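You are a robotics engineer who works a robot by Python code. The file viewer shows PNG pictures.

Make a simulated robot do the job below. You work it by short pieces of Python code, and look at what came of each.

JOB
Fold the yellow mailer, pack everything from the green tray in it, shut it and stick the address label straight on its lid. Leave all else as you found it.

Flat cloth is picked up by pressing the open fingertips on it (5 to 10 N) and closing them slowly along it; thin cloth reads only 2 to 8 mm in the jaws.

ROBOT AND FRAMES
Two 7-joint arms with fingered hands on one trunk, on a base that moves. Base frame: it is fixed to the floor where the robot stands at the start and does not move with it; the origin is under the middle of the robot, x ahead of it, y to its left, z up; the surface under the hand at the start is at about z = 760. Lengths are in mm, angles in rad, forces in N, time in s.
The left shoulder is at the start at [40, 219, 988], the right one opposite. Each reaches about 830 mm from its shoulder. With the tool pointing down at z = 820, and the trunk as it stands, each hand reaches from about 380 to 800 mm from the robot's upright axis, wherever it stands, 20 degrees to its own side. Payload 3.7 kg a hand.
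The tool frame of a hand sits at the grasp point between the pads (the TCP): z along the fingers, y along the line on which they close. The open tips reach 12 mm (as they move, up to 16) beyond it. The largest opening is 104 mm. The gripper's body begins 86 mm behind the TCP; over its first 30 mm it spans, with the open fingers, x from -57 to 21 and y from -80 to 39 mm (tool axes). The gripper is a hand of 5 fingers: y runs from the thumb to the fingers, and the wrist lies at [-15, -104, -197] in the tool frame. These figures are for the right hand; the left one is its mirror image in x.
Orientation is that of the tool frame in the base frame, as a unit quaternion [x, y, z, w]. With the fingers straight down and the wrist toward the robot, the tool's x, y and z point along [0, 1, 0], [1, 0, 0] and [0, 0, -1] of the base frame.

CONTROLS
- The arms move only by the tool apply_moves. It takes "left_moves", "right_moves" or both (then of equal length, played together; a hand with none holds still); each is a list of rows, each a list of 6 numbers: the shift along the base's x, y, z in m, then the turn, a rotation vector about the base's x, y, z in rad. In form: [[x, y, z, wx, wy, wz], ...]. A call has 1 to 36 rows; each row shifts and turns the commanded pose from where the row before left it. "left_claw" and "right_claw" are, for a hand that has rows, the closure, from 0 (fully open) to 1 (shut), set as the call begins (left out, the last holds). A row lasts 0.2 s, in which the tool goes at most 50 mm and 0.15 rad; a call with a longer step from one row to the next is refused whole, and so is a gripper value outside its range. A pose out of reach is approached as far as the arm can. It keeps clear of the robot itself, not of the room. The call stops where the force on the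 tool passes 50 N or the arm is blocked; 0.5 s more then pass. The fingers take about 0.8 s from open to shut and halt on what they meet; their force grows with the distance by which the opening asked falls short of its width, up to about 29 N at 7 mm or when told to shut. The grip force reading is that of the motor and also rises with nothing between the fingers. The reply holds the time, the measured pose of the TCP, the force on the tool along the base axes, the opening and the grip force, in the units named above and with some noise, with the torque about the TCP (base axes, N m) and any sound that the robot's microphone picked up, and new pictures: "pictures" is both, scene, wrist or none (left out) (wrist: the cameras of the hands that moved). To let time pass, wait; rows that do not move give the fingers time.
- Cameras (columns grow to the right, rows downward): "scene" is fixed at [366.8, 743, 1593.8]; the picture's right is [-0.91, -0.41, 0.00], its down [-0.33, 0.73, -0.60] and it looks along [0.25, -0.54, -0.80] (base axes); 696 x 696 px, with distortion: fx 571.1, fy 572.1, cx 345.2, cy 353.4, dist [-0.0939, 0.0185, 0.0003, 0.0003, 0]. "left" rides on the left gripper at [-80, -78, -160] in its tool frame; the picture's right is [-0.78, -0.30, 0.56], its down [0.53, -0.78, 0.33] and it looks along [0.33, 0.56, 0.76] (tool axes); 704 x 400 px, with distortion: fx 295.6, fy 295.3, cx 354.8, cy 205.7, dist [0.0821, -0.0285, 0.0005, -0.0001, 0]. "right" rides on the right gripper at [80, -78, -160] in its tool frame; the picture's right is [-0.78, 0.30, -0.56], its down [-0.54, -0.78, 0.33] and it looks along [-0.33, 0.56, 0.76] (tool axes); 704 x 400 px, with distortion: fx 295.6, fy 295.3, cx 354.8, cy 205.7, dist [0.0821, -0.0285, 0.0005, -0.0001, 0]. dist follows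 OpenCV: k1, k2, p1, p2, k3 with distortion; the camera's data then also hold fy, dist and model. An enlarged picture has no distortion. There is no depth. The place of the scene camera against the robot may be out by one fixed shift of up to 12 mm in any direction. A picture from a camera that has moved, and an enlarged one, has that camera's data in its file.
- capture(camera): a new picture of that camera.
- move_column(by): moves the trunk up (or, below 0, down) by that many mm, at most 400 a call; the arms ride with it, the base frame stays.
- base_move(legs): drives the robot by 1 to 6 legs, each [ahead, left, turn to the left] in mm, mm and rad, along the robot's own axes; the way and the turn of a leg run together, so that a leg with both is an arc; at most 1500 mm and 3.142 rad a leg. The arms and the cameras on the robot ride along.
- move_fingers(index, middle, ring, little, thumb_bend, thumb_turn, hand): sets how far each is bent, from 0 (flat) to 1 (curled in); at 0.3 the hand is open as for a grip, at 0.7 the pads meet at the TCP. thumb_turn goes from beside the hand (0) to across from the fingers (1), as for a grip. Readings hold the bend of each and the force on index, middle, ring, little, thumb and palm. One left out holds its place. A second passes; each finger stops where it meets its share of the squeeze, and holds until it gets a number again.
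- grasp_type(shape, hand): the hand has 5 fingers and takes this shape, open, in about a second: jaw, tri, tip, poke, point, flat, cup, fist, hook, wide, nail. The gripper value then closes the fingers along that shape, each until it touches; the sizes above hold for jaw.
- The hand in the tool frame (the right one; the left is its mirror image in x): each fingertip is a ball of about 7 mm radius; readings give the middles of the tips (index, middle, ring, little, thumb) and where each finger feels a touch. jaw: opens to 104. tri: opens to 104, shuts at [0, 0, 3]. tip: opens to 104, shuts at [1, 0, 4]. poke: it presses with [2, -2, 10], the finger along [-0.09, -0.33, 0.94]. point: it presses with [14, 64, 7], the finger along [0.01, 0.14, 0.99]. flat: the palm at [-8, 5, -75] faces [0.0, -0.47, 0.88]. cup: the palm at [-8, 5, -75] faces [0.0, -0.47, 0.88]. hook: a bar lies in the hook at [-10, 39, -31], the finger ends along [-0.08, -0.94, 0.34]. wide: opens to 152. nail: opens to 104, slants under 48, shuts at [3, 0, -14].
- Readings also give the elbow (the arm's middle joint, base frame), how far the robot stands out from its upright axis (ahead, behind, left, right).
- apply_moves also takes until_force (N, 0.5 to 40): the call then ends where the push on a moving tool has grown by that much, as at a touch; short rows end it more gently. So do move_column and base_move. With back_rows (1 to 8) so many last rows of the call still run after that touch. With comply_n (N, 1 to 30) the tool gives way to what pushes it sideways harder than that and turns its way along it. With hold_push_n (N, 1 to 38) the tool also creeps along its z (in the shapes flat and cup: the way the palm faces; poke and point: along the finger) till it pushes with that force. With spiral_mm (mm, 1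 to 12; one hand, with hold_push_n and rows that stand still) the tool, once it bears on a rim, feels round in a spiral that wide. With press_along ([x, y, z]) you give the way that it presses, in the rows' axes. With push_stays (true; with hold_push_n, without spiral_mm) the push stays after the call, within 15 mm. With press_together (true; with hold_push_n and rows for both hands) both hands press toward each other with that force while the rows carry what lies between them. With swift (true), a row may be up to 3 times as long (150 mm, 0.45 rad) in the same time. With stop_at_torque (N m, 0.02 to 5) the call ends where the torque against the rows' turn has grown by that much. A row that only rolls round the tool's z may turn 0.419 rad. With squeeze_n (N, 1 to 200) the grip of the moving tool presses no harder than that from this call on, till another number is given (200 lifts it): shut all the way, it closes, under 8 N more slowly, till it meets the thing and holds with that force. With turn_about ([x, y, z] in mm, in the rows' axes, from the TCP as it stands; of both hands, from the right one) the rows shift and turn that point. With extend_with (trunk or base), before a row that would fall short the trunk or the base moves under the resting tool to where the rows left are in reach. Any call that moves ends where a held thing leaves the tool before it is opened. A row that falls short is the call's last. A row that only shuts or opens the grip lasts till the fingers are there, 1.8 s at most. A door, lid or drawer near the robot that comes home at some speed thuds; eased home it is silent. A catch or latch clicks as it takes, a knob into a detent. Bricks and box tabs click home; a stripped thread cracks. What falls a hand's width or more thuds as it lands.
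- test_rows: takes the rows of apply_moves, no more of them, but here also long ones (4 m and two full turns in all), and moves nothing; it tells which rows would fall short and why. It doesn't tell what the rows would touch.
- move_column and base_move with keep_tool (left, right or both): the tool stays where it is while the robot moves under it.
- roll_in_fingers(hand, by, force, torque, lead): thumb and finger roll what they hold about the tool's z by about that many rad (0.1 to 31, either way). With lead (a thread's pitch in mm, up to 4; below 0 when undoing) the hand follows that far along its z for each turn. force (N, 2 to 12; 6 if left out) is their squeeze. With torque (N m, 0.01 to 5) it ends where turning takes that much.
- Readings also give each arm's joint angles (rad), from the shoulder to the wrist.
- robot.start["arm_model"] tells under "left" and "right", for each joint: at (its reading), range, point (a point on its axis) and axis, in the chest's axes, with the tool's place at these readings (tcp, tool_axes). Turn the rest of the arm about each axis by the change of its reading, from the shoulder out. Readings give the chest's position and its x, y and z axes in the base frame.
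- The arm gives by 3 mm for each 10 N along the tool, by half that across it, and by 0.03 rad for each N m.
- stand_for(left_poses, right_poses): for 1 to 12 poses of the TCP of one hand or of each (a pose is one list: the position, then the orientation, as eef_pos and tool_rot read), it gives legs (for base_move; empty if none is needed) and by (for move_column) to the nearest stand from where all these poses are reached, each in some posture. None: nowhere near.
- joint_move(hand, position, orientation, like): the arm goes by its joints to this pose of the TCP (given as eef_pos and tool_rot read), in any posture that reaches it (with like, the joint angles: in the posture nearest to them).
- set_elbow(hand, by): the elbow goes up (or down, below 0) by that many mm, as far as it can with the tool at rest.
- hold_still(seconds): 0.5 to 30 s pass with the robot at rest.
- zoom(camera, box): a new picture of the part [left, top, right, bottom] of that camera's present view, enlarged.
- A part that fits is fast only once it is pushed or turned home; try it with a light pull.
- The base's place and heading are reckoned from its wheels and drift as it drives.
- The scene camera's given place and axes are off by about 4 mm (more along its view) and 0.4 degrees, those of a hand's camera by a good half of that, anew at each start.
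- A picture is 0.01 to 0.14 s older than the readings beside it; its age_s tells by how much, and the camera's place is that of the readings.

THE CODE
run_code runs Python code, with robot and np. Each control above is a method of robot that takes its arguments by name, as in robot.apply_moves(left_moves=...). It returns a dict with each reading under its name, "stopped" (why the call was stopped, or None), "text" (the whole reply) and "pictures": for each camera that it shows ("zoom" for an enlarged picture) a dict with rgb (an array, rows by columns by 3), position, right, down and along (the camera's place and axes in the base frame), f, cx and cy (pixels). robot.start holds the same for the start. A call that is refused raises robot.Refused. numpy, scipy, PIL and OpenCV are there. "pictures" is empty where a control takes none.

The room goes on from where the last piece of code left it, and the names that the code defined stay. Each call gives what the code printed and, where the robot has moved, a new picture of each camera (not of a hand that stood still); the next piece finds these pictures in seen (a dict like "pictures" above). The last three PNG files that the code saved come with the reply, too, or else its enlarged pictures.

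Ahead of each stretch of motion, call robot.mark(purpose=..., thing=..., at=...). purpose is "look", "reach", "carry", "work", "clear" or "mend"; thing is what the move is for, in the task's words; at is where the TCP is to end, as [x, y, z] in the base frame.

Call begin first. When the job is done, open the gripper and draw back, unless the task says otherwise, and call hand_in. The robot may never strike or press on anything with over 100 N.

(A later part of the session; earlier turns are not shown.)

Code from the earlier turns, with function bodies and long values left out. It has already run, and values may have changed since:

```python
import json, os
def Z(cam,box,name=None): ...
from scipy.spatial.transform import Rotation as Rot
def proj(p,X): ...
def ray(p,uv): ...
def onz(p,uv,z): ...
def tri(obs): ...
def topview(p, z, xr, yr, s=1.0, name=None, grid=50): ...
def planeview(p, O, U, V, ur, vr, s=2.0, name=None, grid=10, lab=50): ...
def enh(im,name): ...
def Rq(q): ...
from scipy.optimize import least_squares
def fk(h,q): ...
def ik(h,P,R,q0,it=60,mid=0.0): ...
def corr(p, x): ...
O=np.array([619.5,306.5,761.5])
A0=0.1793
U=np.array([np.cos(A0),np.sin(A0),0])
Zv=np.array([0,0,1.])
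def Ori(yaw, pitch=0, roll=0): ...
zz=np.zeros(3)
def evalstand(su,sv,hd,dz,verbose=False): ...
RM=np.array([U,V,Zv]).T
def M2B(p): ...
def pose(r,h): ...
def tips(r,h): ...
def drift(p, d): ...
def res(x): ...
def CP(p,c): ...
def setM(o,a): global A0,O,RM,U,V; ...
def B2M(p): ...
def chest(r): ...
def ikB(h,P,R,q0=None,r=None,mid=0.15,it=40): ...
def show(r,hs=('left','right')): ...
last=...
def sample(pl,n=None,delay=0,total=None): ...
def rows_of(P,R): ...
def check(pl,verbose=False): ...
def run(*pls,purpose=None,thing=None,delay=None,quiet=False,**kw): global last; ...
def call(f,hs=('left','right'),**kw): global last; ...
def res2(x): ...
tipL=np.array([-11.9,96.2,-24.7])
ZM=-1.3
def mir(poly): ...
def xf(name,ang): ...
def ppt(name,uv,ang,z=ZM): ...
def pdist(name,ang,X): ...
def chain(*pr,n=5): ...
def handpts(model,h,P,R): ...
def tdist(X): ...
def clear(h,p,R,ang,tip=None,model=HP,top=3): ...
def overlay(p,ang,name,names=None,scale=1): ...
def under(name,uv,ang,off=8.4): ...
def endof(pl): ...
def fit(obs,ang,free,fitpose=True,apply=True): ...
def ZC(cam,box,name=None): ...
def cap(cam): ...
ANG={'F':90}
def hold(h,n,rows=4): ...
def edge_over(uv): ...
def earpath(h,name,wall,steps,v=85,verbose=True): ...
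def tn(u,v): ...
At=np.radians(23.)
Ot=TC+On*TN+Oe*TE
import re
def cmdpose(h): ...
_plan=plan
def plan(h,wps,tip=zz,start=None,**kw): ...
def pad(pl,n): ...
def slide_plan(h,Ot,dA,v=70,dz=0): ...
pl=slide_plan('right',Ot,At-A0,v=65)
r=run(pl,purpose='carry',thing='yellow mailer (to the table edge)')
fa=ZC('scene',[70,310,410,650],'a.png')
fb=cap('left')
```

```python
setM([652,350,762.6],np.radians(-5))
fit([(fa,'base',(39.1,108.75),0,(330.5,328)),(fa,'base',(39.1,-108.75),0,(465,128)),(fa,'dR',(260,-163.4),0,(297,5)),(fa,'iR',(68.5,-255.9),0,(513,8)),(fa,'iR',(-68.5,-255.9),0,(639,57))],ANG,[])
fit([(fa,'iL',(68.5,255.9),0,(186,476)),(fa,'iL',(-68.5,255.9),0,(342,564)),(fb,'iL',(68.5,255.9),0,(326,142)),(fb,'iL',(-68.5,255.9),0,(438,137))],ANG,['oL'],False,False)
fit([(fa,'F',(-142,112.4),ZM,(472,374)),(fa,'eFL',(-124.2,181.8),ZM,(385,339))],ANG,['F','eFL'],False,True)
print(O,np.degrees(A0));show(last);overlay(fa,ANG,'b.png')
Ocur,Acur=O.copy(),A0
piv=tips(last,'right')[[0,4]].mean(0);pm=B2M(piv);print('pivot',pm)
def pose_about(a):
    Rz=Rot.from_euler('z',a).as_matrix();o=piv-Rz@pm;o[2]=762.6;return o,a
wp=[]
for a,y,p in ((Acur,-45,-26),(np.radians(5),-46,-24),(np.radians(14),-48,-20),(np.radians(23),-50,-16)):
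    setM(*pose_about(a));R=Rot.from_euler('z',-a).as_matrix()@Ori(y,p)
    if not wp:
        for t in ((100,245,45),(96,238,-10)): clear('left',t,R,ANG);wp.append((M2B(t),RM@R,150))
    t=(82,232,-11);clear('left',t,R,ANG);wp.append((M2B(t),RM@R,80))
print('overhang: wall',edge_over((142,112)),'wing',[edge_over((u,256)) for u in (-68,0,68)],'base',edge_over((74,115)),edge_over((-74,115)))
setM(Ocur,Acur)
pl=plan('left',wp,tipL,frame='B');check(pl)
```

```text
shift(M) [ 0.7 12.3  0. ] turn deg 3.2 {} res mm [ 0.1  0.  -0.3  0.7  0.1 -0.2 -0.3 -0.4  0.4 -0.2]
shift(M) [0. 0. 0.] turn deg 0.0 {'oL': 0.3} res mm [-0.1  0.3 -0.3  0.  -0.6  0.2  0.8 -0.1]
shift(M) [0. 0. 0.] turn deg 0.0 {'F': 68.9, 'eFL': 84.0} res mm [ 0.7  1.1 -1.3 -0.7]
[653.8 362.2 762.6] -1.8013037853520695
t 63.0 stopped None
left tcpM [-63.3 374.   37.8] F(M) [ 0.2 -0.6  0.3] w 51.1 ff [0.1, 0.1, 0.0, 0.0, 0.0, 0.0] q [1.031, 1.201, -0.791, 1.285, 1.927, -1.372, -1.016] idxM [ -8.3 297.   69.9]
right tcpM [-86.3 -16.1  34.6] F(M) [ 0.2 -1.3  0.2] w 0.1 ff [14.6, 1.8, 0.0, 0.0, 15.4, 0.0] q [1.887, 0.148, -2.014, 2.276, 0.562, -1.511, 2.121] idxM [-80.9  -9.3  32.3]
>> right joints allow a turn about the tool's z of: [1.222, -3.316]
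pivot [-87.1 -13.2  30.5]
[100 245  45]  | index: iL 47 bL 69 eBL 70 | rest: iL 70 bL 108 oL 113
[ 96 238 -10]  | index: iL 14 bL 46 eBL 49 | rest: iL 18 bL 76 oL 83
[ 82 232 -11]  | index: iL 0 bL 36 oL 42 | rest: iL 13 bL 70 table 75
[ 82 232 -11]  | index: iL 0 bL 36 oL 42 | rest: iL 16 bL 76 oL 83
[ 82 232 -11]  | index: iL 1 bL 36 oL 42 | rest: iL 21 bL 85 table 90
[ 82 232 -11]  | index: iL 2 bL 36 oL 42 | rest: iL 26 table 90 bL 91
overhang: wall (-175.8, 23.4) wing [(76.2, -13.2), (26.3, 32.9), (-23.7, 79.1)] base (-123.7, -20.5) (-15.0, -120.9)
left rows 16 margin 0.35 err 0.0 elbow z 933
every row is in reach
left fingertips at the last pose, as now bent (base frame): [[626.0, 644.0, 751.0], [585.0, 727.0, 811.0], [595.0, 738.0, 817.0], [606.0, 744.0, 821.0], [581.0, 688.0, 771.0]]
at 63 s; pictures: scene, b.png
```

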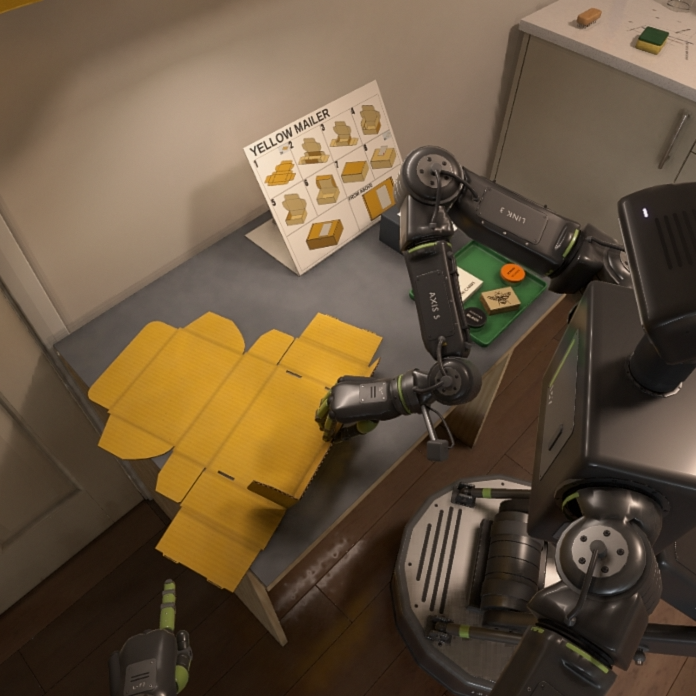

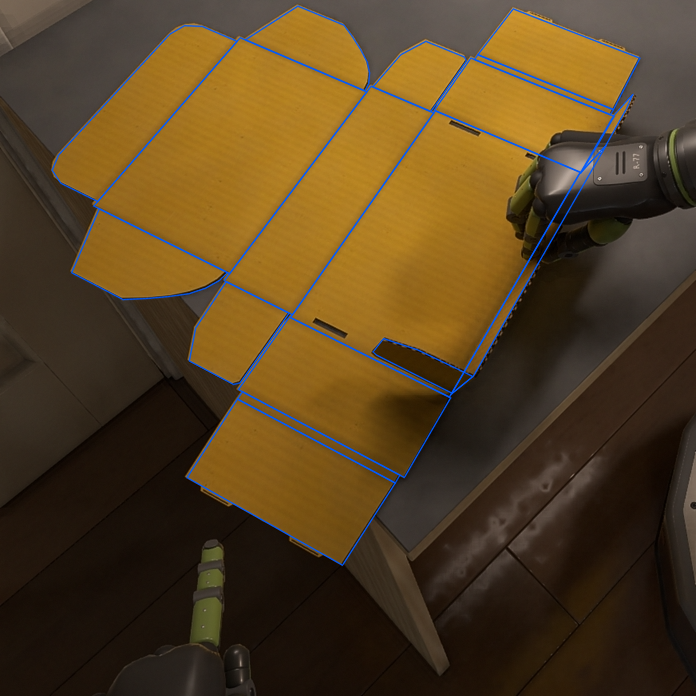

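```python
wp=[(p-Zv*(3 if i>0 else 0),R,v) for i,(p,R,v) in enumerate(wp)]
pl=plan('left',wp,tipL,frame='B')
r=run(pl,purpose='work',thing='yellow mailer (turn to the table edge)')
setM(*pose_about(np.radians(23)));show(last)
fa=ZC('scene',[70,310,410,650],'a.png');overlay(fa,ANG,'b.png');fb=cap('right');overlay(fb,ANG,'c.png',scale=1.5)
```

```text
t 66.7 stopped None
left tcpM [-92.8 361.6 -10.7] F(M) [ 0.4 -0.6  0.2] w 55.5 ff [0.2, 0.1, 0.0, 0.0, 0.0, 0.0] q [1.087, 1.178, -0.953, 1.459, 1.634, -1.454, -0.805] idxM [-31.5 274.9  -9. ]
>> left joints allow a turn about the tool's z of: [2.094, -3.665]
t 66.7 stopped None
left tcpM [ 65.  329.5 -10.7] F(M) [ 0.1 -0.7  0.2] w 55.5 ff [0.2, 0.1, 0.0, 0.0, 0.0, 0.0] q [1.087, 1.178, -0.953, 1.459, 1.634, -1.454, -0.805] idxM [ 84.2 225.   -9. ]
right tcpM [-87.9 -14.2  34.9] F(M) [-1.8  1.2  2.8] w 0.1 ff [12.2, 3.1, 1.5, 0.6, 17.6, 0.1] q [1.888, 0.152, -2.011, 2.278, 0.564, -1.506, 2.119] idxM [-84.7 -10.1  32.9]
>> left joints allow a turn about the tool's z of: [2.094, -3.665]
at 67 s; pictures: scene, left, a.png, b.png, c.png
```

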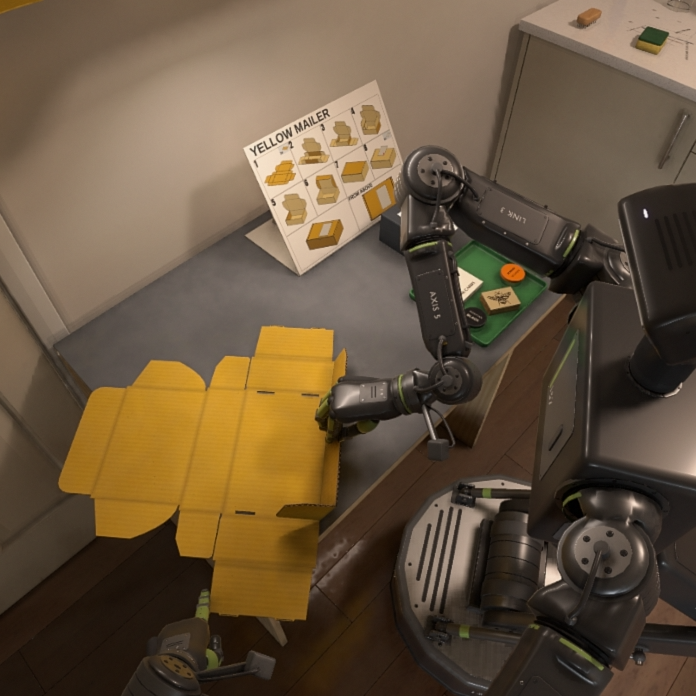

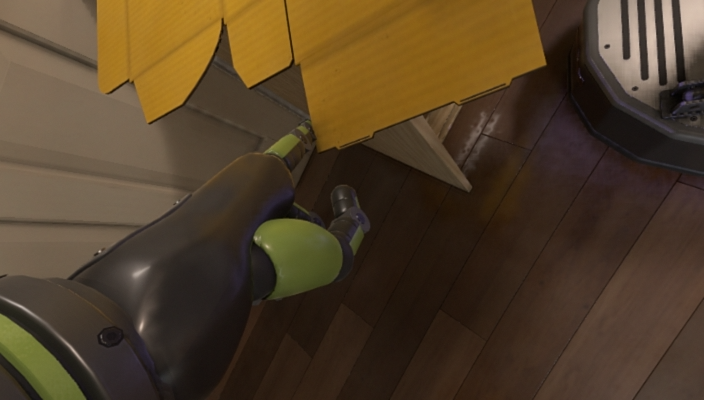

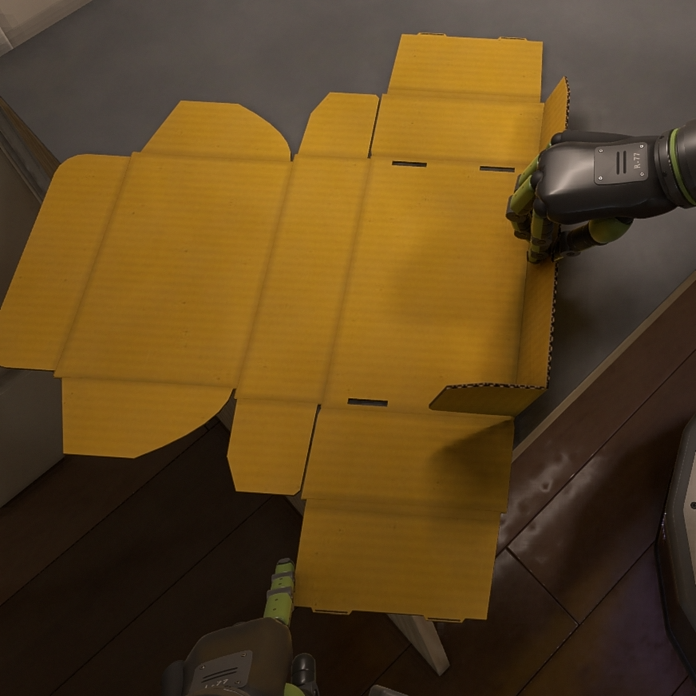

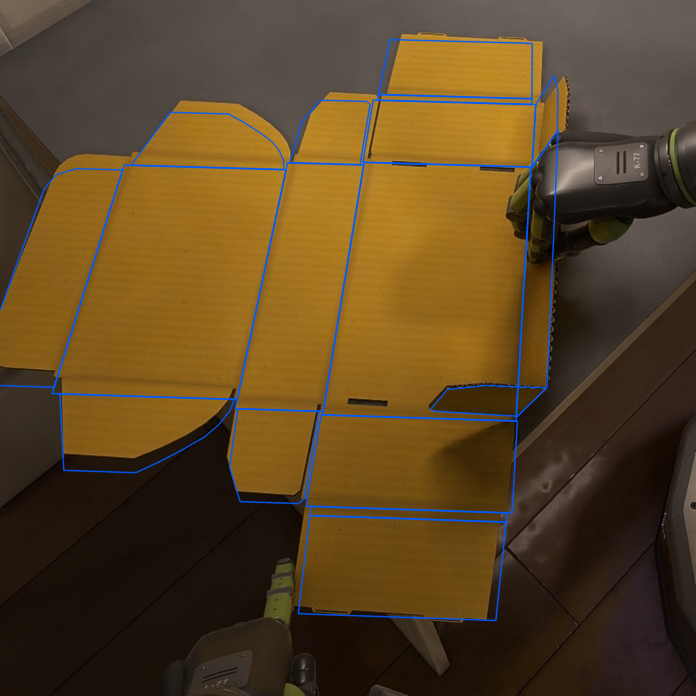

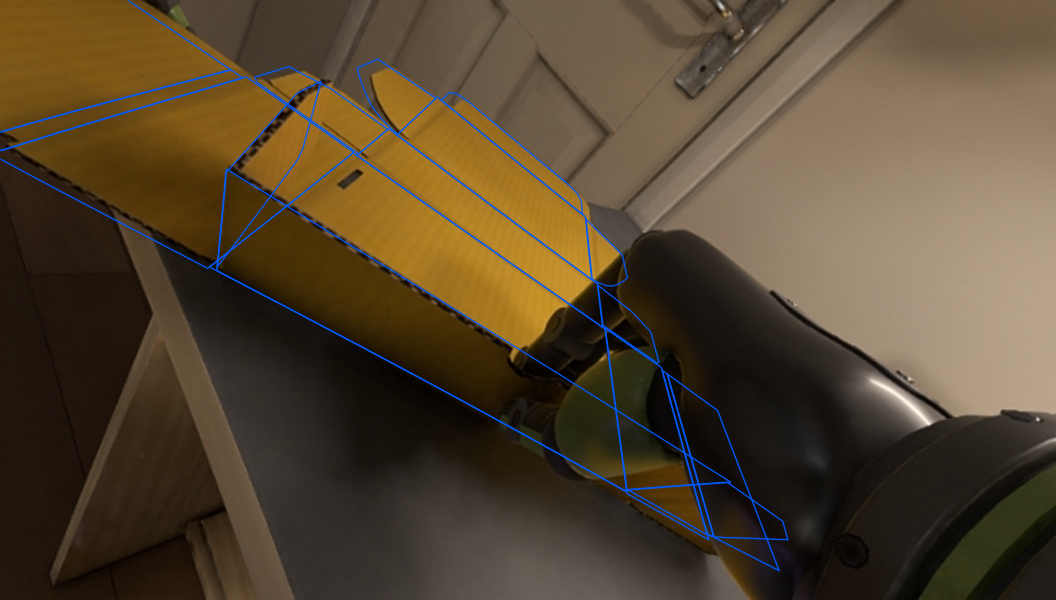

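```python
def flatfit(fa,pts):
    names={'sBL':('base',(39.1,108.75)),'sFL':('base',(-39.1,108.75)),'sBR':('base',(39.1,-108.75)),'sFR':('base',(-39.1,-108.75)),'wBL':('iL',(68.5,255.9)),'wFL':('iL',(-68.5,255.9)),'wBR':('iR',(68.5,-255.9)),'wFR':('iR',(-68.5,-255.9)),'dR':('dR',(260,-163.4)),'dL':('dL',(260,163.4))}
    return fit([(fa,*names[k],0,px) for k,px in pts.items()],ANG,[])
flatfit(fa,dict(sBL=(367.5,402),sBR=(409,164),sFR=(497,169),wBR=(402,35),wFR=(543,42),dR=(181,101)))
pl=pad(plan('right',[((-85,-14,32),Ori(0,10),60),((-82,-14,21),Ori(0,-4),60)],wmax=0.5),5)
r=run(pl,purpose='reach',thing='yellow mailer (hold down)',right_claw=0.0,squeeze_n=200)
if not r['stopped']: hold('right',24,5)
print(B2M(tips(last,'right')))
fa=ZC('scene',[70,310,410,650],'a.png');overlay(fa,ANG,'b.png');fb=cap('left');overlay(fb,ANG,'c.png',scale=1.5)
```

```text
shift(M) [-2.2 -2.9  0. ] turn deg -1.97 {} res mm [ 0.  -0.2  0.3  0.4  0.1  0.4 -0.2 -0.5  0.1  0.  -0.3 -0.1]
t 68.7 stopped None
right tcpM [-81.9 -14.7  20.4] F(M) [ 0.5 -0.4  0. ] w 97.0 ff [0.0, 0.0, 0.0, 0.0, 0.0, 0.0] q [1.902, 0.211, -1.89, 2.004, 1.154, -1.223, 1.702] idxM [-24.8  -7.7  13.7]
>> right joints allow a turn about the tool's z of: [1.92, -3.84]
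t 70.5 stopped None
right tcpM [-82.8 -14.1  11.3] F(M) [-4.  -2.1 21.1] w 101.2 ff [0.1, 21.4, 0.1, 0.0, 0.1, 0.1] q [1.881, 0.194, -1.913, 2.025, 1.065, -1.243, 1.766] idxM [-25.4  -7.4   7.4]
>> right joints allow a turn about the tool's z of: [1.92, -4.014]
[[ -25.4   -7.4    7.4]
 [ -24.6  -26.6    7.9]
 [ -22.2  -42.1   10. ]
 [ -25.1  -57.3   29. ]
 [-142.7  -14.1   10.9]]
at 71 s; pictures: scene, right, left, a.png, b.png, c.png
```

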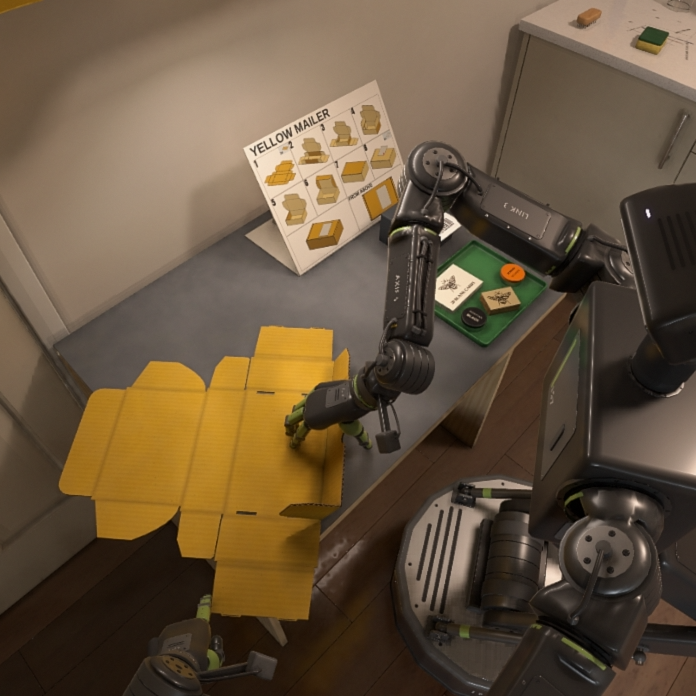

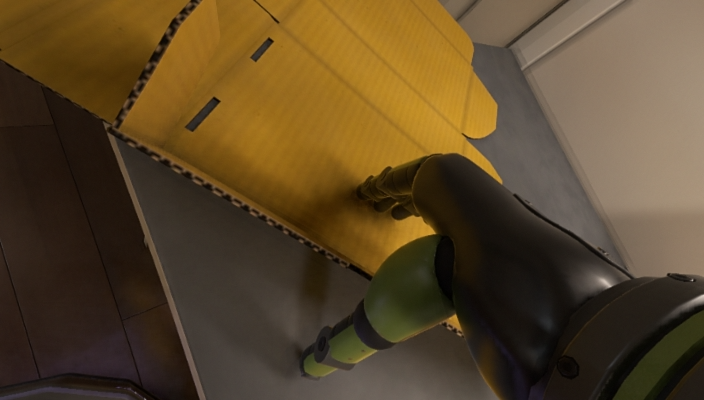

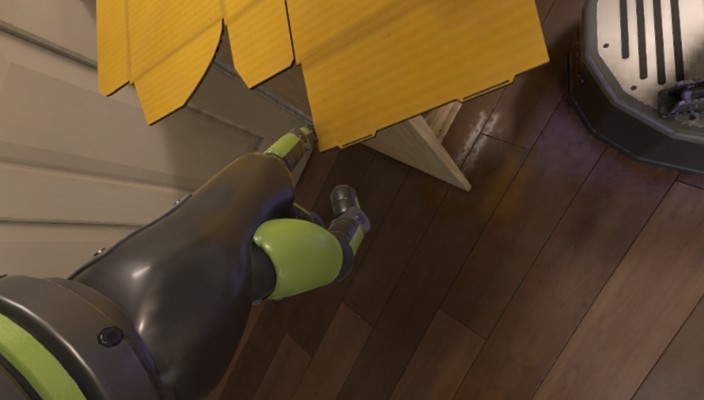

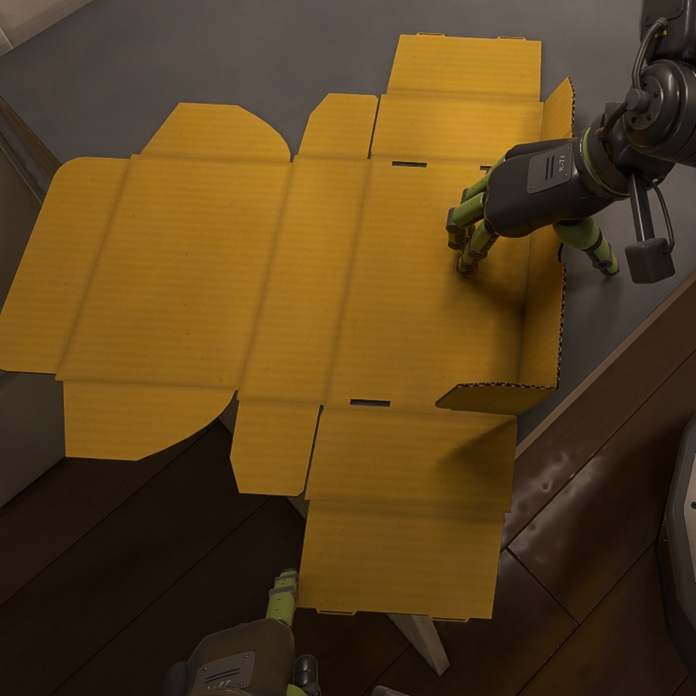

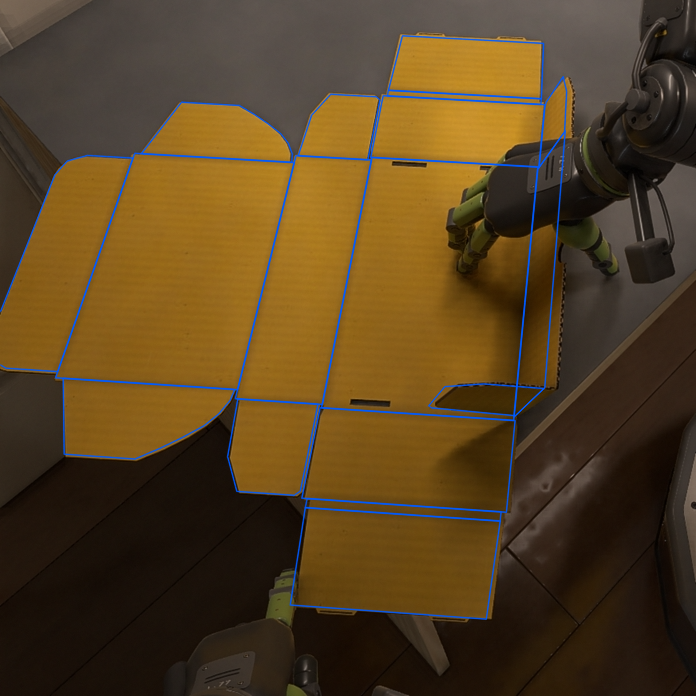

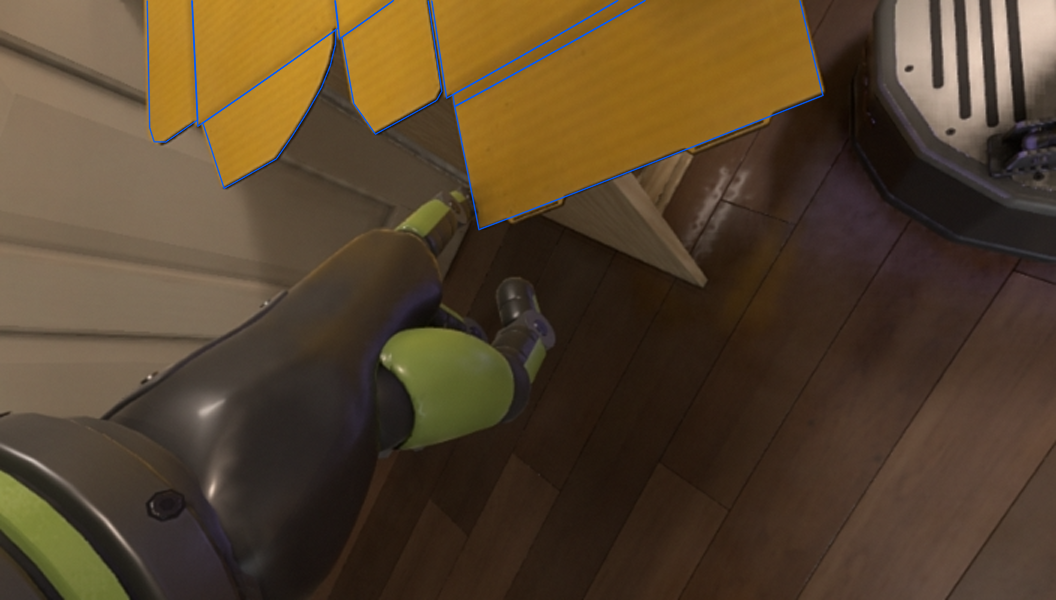

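```python
flatfit(fa,dict(sBL=(370,403),sBR=(409,164),wBR=(400,35),wFR=(541,41),dR=(180,103),wFL=(492,618)))
fit([(fa,'F',(-142,112.4),ZM,(557,388)),(fa,'eFL',(-124.2,181.8),ZM,(457,386))],ANG,['F','eFL'],False,True)
print('overhang: wall',edge_over((142,112)),edge_over((136,114)),edge_over((137,110)),'wing',[edge_over((u,256)) for u in (-68,0,68)],'base',edge_over((74,115)),edge_over((-74,115)))
PRE=[((102,222,-18),Ori(-72,-6)),((116,195,-40),Ori(-73,12)),((126,160,-45),Ori(-75,19)),((137,116,-42),Ori(-77,20))]
for p,R in PRE: clear('left',p,R,ANG)
pl=plan('left',[(p,R,v) for (p,R),v in zip(PRE,(90,110,110,80))],tipL);check(pl)
r=run(pl,purpose='reach',thing='yellow mailer back wall')
overlay(ZC('scene',[70,310,410,650]),ANG,'a.png')
```

```text
shift(M) [-1.2 -0.1  0. ] turn deg 0.62 {} res mm [ 0.3 -0.5  0.2  0.7  0.  -0.1  0.5  0.3 -0.7  0.2 -0.4 -0.5]
shift(M) [0. 0. 0.] turn deg 0.0 {'F': 63.1, 'eFL': 82.9} res mm [-0.6 -0.1  0.5 -0. ]
overhang: wall (-179.5, 18.2) (-173.7, 15.8) (-177.1, 13.4) wing [(73.3, -12.4), (22.2, 32.6), (-28.8, 77.5)] base (-126.4, -24.4) (-15.3, -122.2)
[102 222 -18]  | index: iL 17 eBL 35 bL 39 | rest: iL 19 bL 83 oL 89
[116 195 -40]  | index: iL 18 eBL 32 bL 45 | rest: iL 17 bL 70 eBL 75
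[126 160 -45]  | index: eBL 24 iL 30 table 37 | rest: iL 22 eBL 47 bL 49
[137 116 -42]  | index: eBL 7 table 11 B 31 | rest: eBL 6 iL 24 oL 35
left rows 9 margin 0.56 err 0.0 elbow z 838
every row is in reach
left fingertips at the last pose, as now bent (base frame): [[724.0, 552.0, 721.0], [681.0, 654.0, 716.0], [690.0, 666.0, 720.0], [700.0, 673.0, 725.0], [684.0, 600.0, 700.0]]
t 72.8 stopped None
left tcpM [129.9 198.9 -98. ] F(M) [0.6 0.1 0. ] w 51.3 ff [0.1, 0.1, 0.0, 0.0, 0.0, 0.0] q [0.848, 0.85, -0.82, 1.033, 2.072, -1.108, -1.372] idxM [137.4 116.4 -41.4]
>> left joints allow a turn about the tool's z of: [0.698, -0.698]
at 73 s; pictures: scene, left, a.png
```

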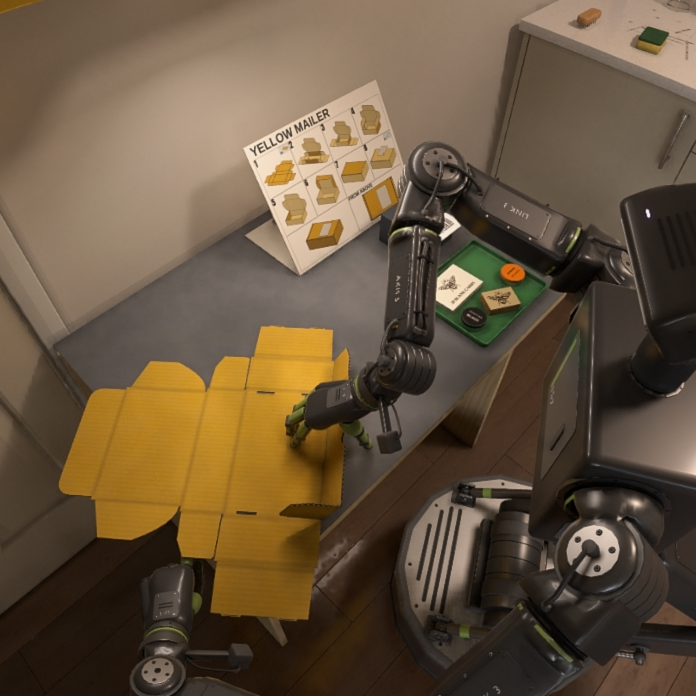

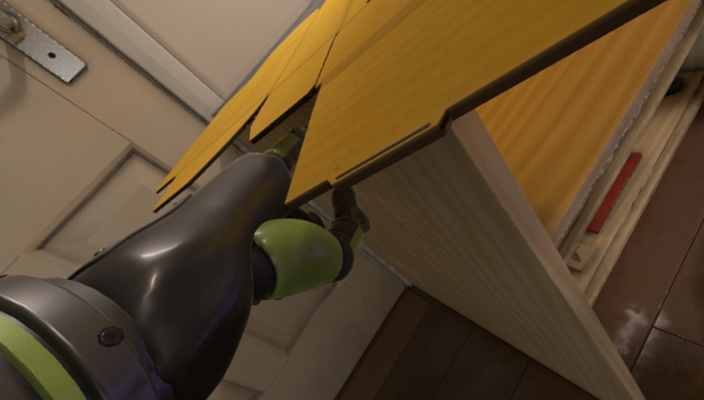

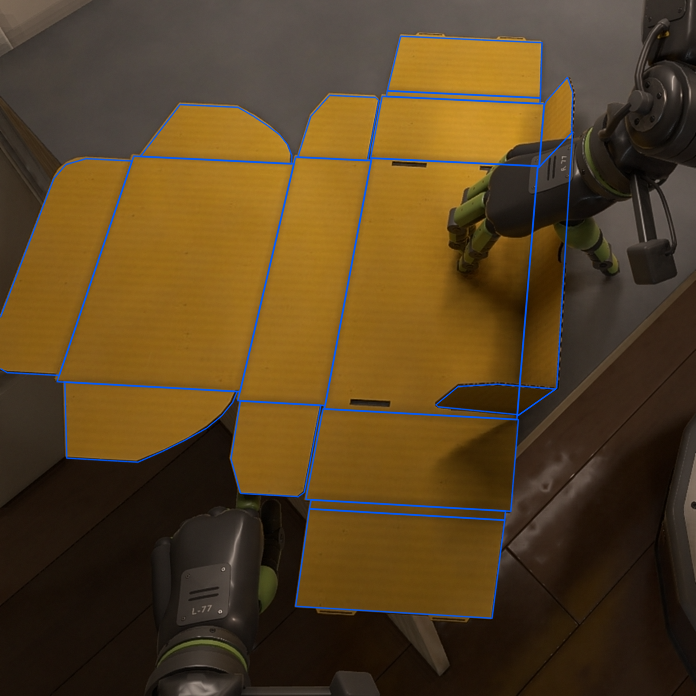

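```python
A2=dict(ANG)
BW=[(3,(137,113),-79,21),(15,(133,105),-83,19),(30,(131,98),-88,15),(45,(130,95),-93,11),(60,(129,93),-97,7),(78,(129,92),-100,2),(95,(129,91),-100,-4),(110,(128,90),-100,-10)]
wp=[]
for a,uv,y,p in BW:
    A2['B']=a;A2['lid']=-6 if a<90 else 0;print(a,end=' ');t=under('B',uv,A2);clear('left',t,Ori(y,p),A2);wp.append((t,Ori(y,p),60))
pl=plan('left',wp,tipL);check(pl)
r=run(pl,purpose='work',thing='yellow mailer back wall');show(last,['right'])
fa=ZC('scene',[120,300,460,640],'a.png');overlay(fa,A2,'b.png');fb=cap('right');overlay(fb,A2,'c.png',scale=1.5)
```

```text
3 [137.4 113.   -6.4]  | index: eBL -8 B 0 dL 4 | rest: eBL 10 iL 27 table 40
15 [133.2 105.    5.8]  | index: eBL -9 B -3 lid 4 | rest: eBL 11 dL 29 iL 33
30 [127.6  98.   19.8]  | index: eBL -8 B -6 lid 2 | rest: eBL 8 dL 12 oL 32
45 [119.6  95.   32.1]  | index: eBL -8 B -6 dL -2 | rest: dL -1 eBL 5 oL 34
60 [108.9  93.   41.9]  | index: dL -6 eBL -4 B -4 | rest: dL -1 eBL 4 oL 37
78 [93.9 92.  50.5]  | index: dL -3 B -0 lid 0 | rest: dL -3 eBL 4 B 38
95 [77.9 91.  53.9]  | index: B 0 lid 3 dL 4 | rest: eBL 4 dL 13 B 37
110 [63.8 90.  52. ]  | index: B 0 lid 6 dL 7 | rest: eBL 8 dL 25 B 36
left rows 13 margin 0.37 err 0.0 elbow z 850
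every row is in reach
left fingertips at the last pose, as now bent (base frame): [[666.0, 502.0, 815.0], [667.0, 600.0, 864.0], [682.0, 605.0, 870.0], [694.0, 606.0, 874.0], [647.0, 563.0, 827.0]]
t 76.0 stopped None
left tcpM [ 96.4 186.9  46.4] F(M) [9.2 3.3 2.3] w 58.5 ff [8.7, 0.0, 0.0, 0.0, 0.1, 0.0] q [1.346, 0.801, -1.054, 1.236, 1.723, -1.616, -1.058] idxM [76.7 82.4 61.6]
>> left joints allow a turn about the tool's z of: [1.571, -4.189]
t 76.0 stopped None
right tcpM [-78.  -14.5  12.2] F(M) [-3.9 -6.8 26. ] w 102.4 ff [0.0, 25.8, 0.0, 0.1, 0.0, 0.0] q [1.88, 0.19, -1.916, 2.028, 1.047, -1.257, 1.785] idxM [-20.4  -9.1   9.1]
>> left joints allow a turn about the tool's z of: [1.571, -4.189]
at 76 s; pictures: scene, right, left, a.png, b.png, c.png
```

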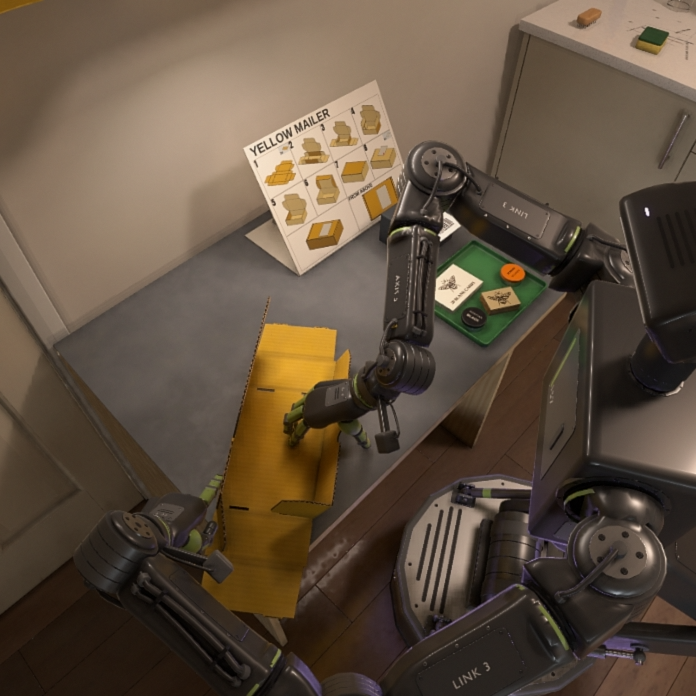

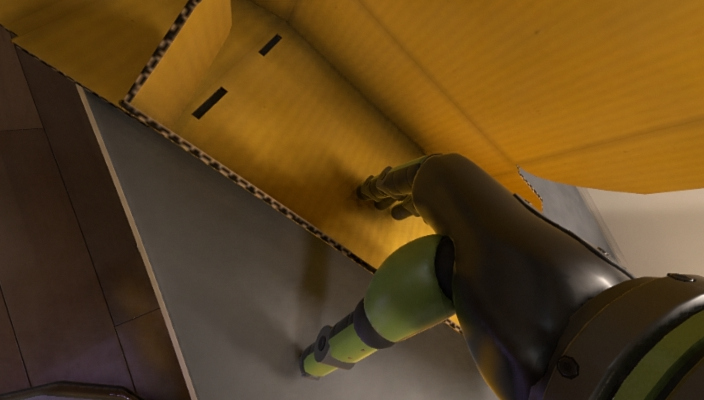

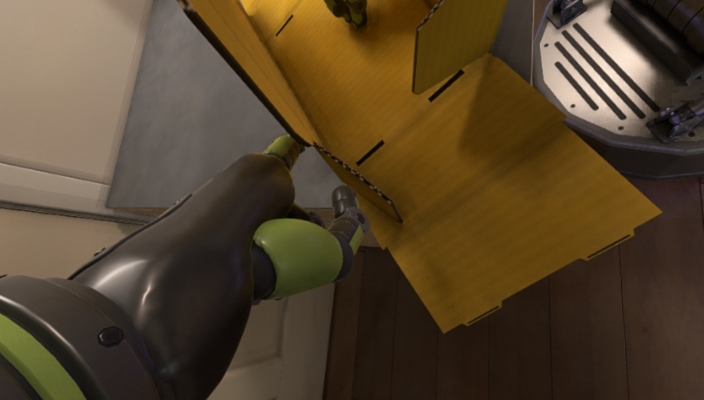

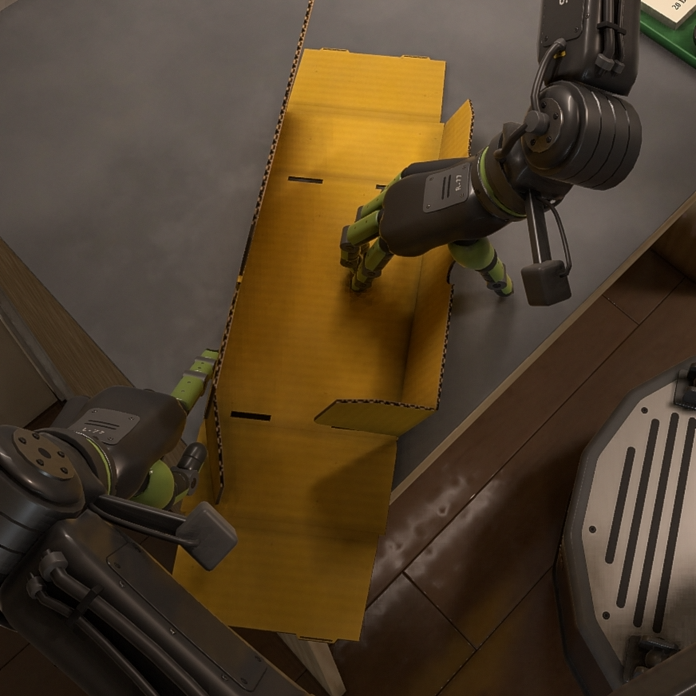

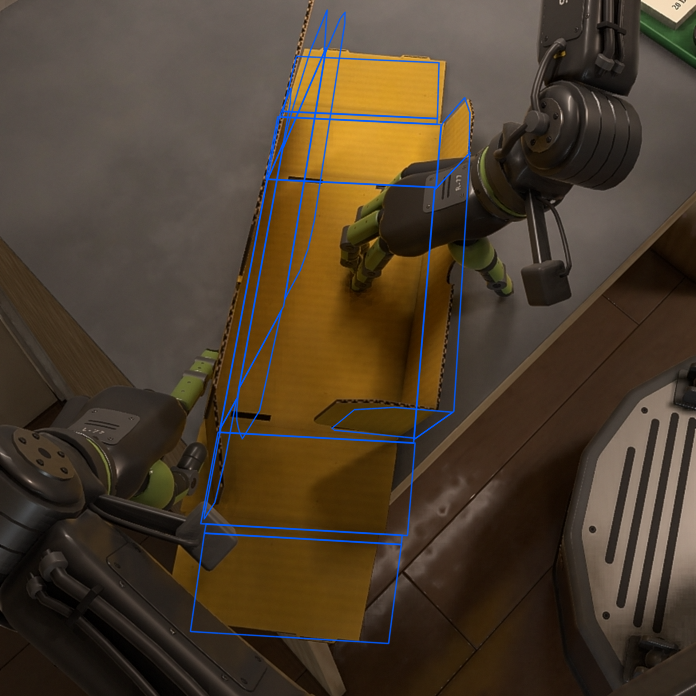

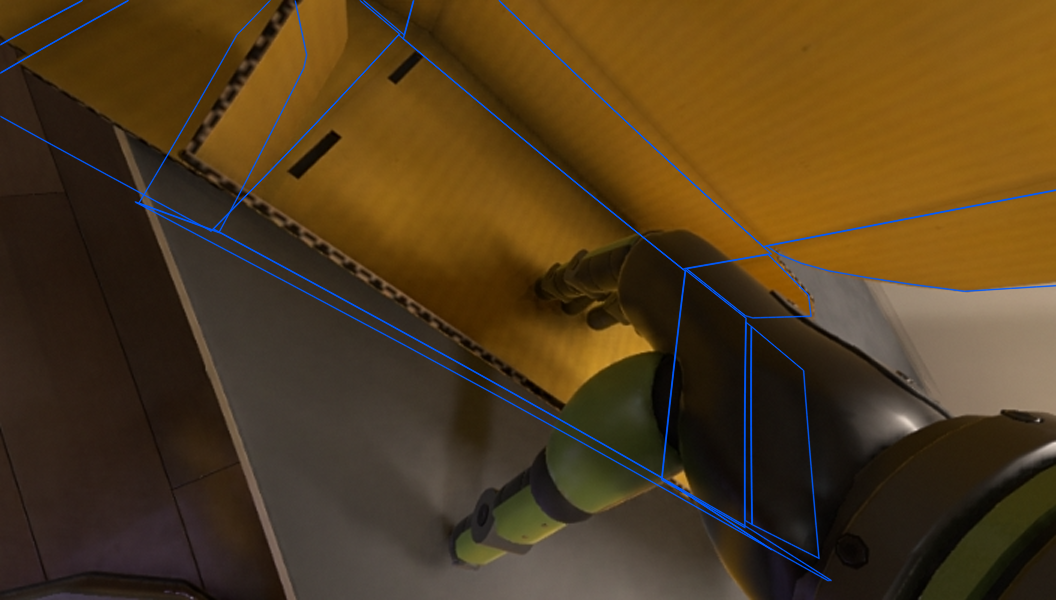

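```python
flatfit(fa,dict(sBL=(251,415.5),sBR=(305,180),wFR=(445,61)))
fc=ZC('left',[230,60,480,270],'a.png');fd=ZC('scene',[170,450,290,580],'b.png')
print(last['left_touch'],last['left_fingertips'][0],last['left_torque']);show(last)
fb=ZC('right',[150,0,704,250],'c.png')
```

```text
shift(M) [ 6.9 -4.8  0. ] turn deg -3.0 {} res mm [ 0.1  0.4 -0.2 -0.4  0.2  0. ]
[[-9.3, 104.5, -32.0], None, None, None, None] [-4.7, 102.1, -33.0] [-0.3, 0.05, 0.84]
t 76.0 stopped None
left tcpM [ 79.3 196.1  46.4] F(M) [9.  3.8 2.3] w 58.5 ff [8.7, 0.0, 0.0, 0.0, 0.1, 0.0] q [1.346, 0.801, -1.054, 1.236, 1.723, -1.616, -1.058] idxM [65.1 90.7 61.6]
right tcpM [-84.3 -14.1  12.2] F(M) [-3.5 -6.9 26. ] w 102.4 ff [0.0, 25.8, 0.0, 0.1, 0.0, 0.0] q [1.88, 0.19, -1.916, 2.028, 1.047, -1.257, 1.785] idxM [-27.   -5.7   9.1]
>> left joints allow a turn about the tool's z of: [1.571, -4.189]
at 76 s; pictures: a.png, b.png, c.png
```

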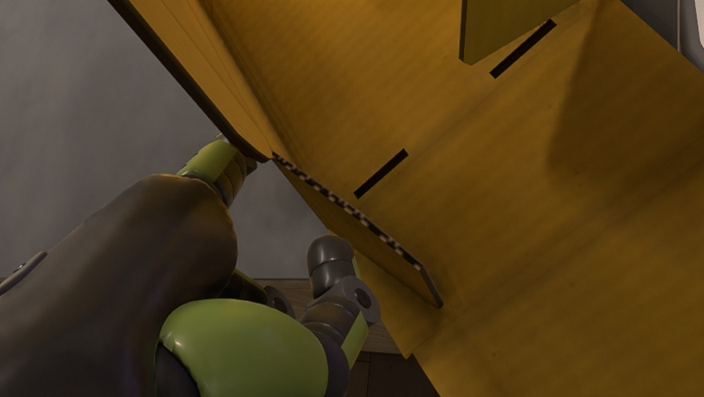

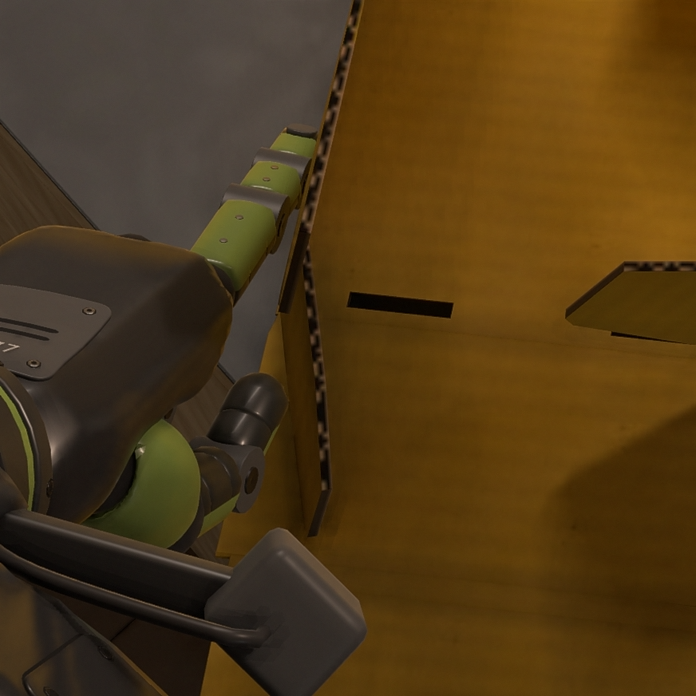

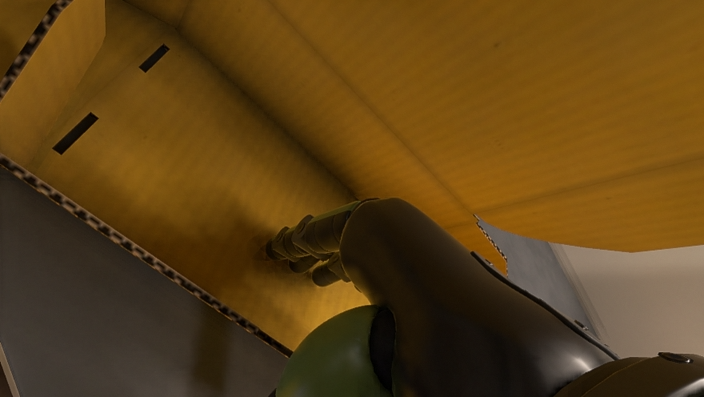

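```python
A2=dict(ANG,B=110,lid=0,eBL=20)
fit([(fc,'B',(142.3,112.4),ZM,(273,155)),(fc,'eBL',(124.2,181.8),ZM,(421,268)),(fc,'eBL',(81.5,181.8),ZM,(441,305)),(fd,'eBL',(124.2,181.8),ZM,(325,490)),(fd,'eBL',(81.5,181.8),ZM,(314,533)),(fd,'B',(142.3,112.4),ZM,(306,262)),(fb,'B',(142.3,-112.4),ZM,(477,217)),(fb,'dR',(206,-163.4),ZM,(632,251))],A2,['B','eBL','lid'],False,True)
print(ppt('eBL',[(77.6,178.5)],A2))
overlay(fc,A2,'a.png');overlay(fd,A2,'b.png');overlay(fb,A2,'c.png')
```

```text
shift(M) [0. 0. 0.] turn deg 0.0 {'B': 105.0, 'eBL': 19.1, 'lid': 5.7} res mm [  0.7  -2.7   2.4   0.    2.3   0.1  -0.8   1.1  -1.7   1.3  -1.1 -10.7   2.   -0.2   2.2   0.7]
[[ 52.5 174.9  -3.7]]
at 76 s; pictures: a.png, b.png, c.png
```

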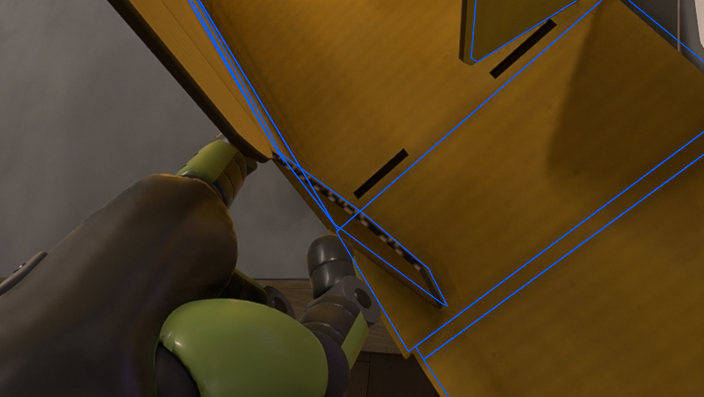

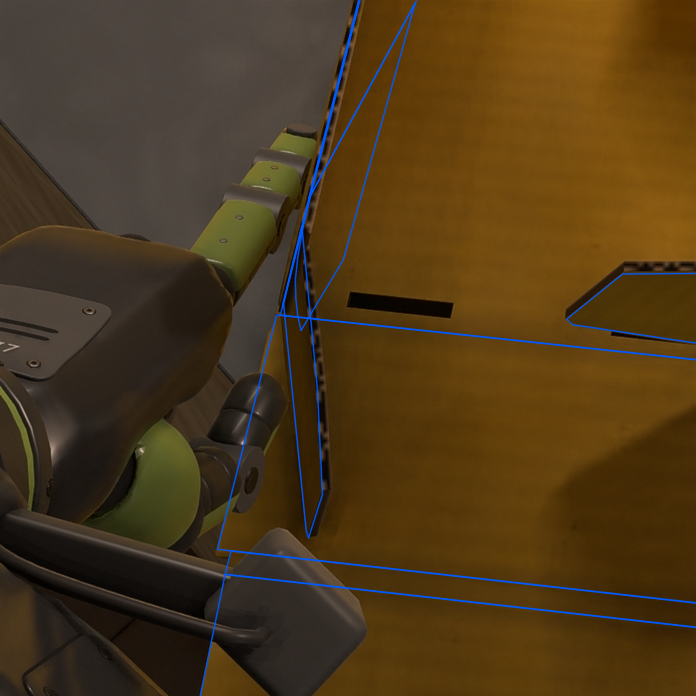

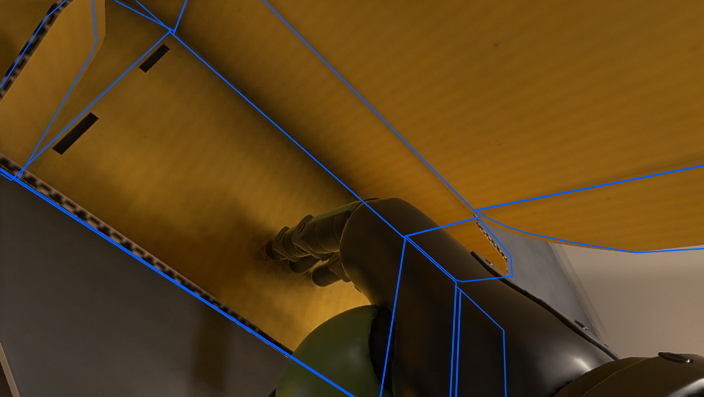

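```python
t=under('B',(129,88),dict(ANG,B=84))
pl=plan('left',[(t,Ori(-102,-4),60)],tipL);check(pl)
r=run(pl,purpose='mend',thing='yellow mailer back wall');show(last,['right'])
fc=ZC('left',[230,60,480,270],'a.png');fd=ZC('scene',[150,430,290,580],'b.png');fa=ZC('scene',[120,300,460,640],'c.png')
```

```text
left rows 4 margin 0.35 err 0.0 elbow z 949
every row is in reach
left fingertips at the last pose, as now bent (base frame): [[710.0, 498.0, 822.0], [713.0, 606.0, 855.0], [728.0, 611.0, 860.0], [740.0, 611.0, 865.0], [690.0, 568.0, 821.0]]
t 77.2 stopped None
left tcpM [119.3 181.5  36.3] F(M) [1.5 0.3 0.3] w 55.9 ff [1.5, 0.1, 0.0, 0.1, 0.1, 0.0] q [1.393, 0.611, -1.042, 0.831, 1.74, -1.684, -1.368] idxM [88.  83.3 58.6]
>> left joints allow a turn about the tool's z of: [0.349, -4.014]
t 77.2 stopped None
right tcpM [-84.  -15.2  11.3] F(M) [-1.8 -5.6 23.5] w 102.4 ff [0.0, 23.5, 0.1, 0.0, 0.1, 0.0] q [1.878, 0.19, -1.916, 2.023, 1.051, -1.253, 1.78] idxM [-26.8  -6.6   7.9]
>> left joints allow a turn about the tool's z of: [0.349, -4.014]
at 78 s; pictures: scene, left, a.png, b.png, c.png
```

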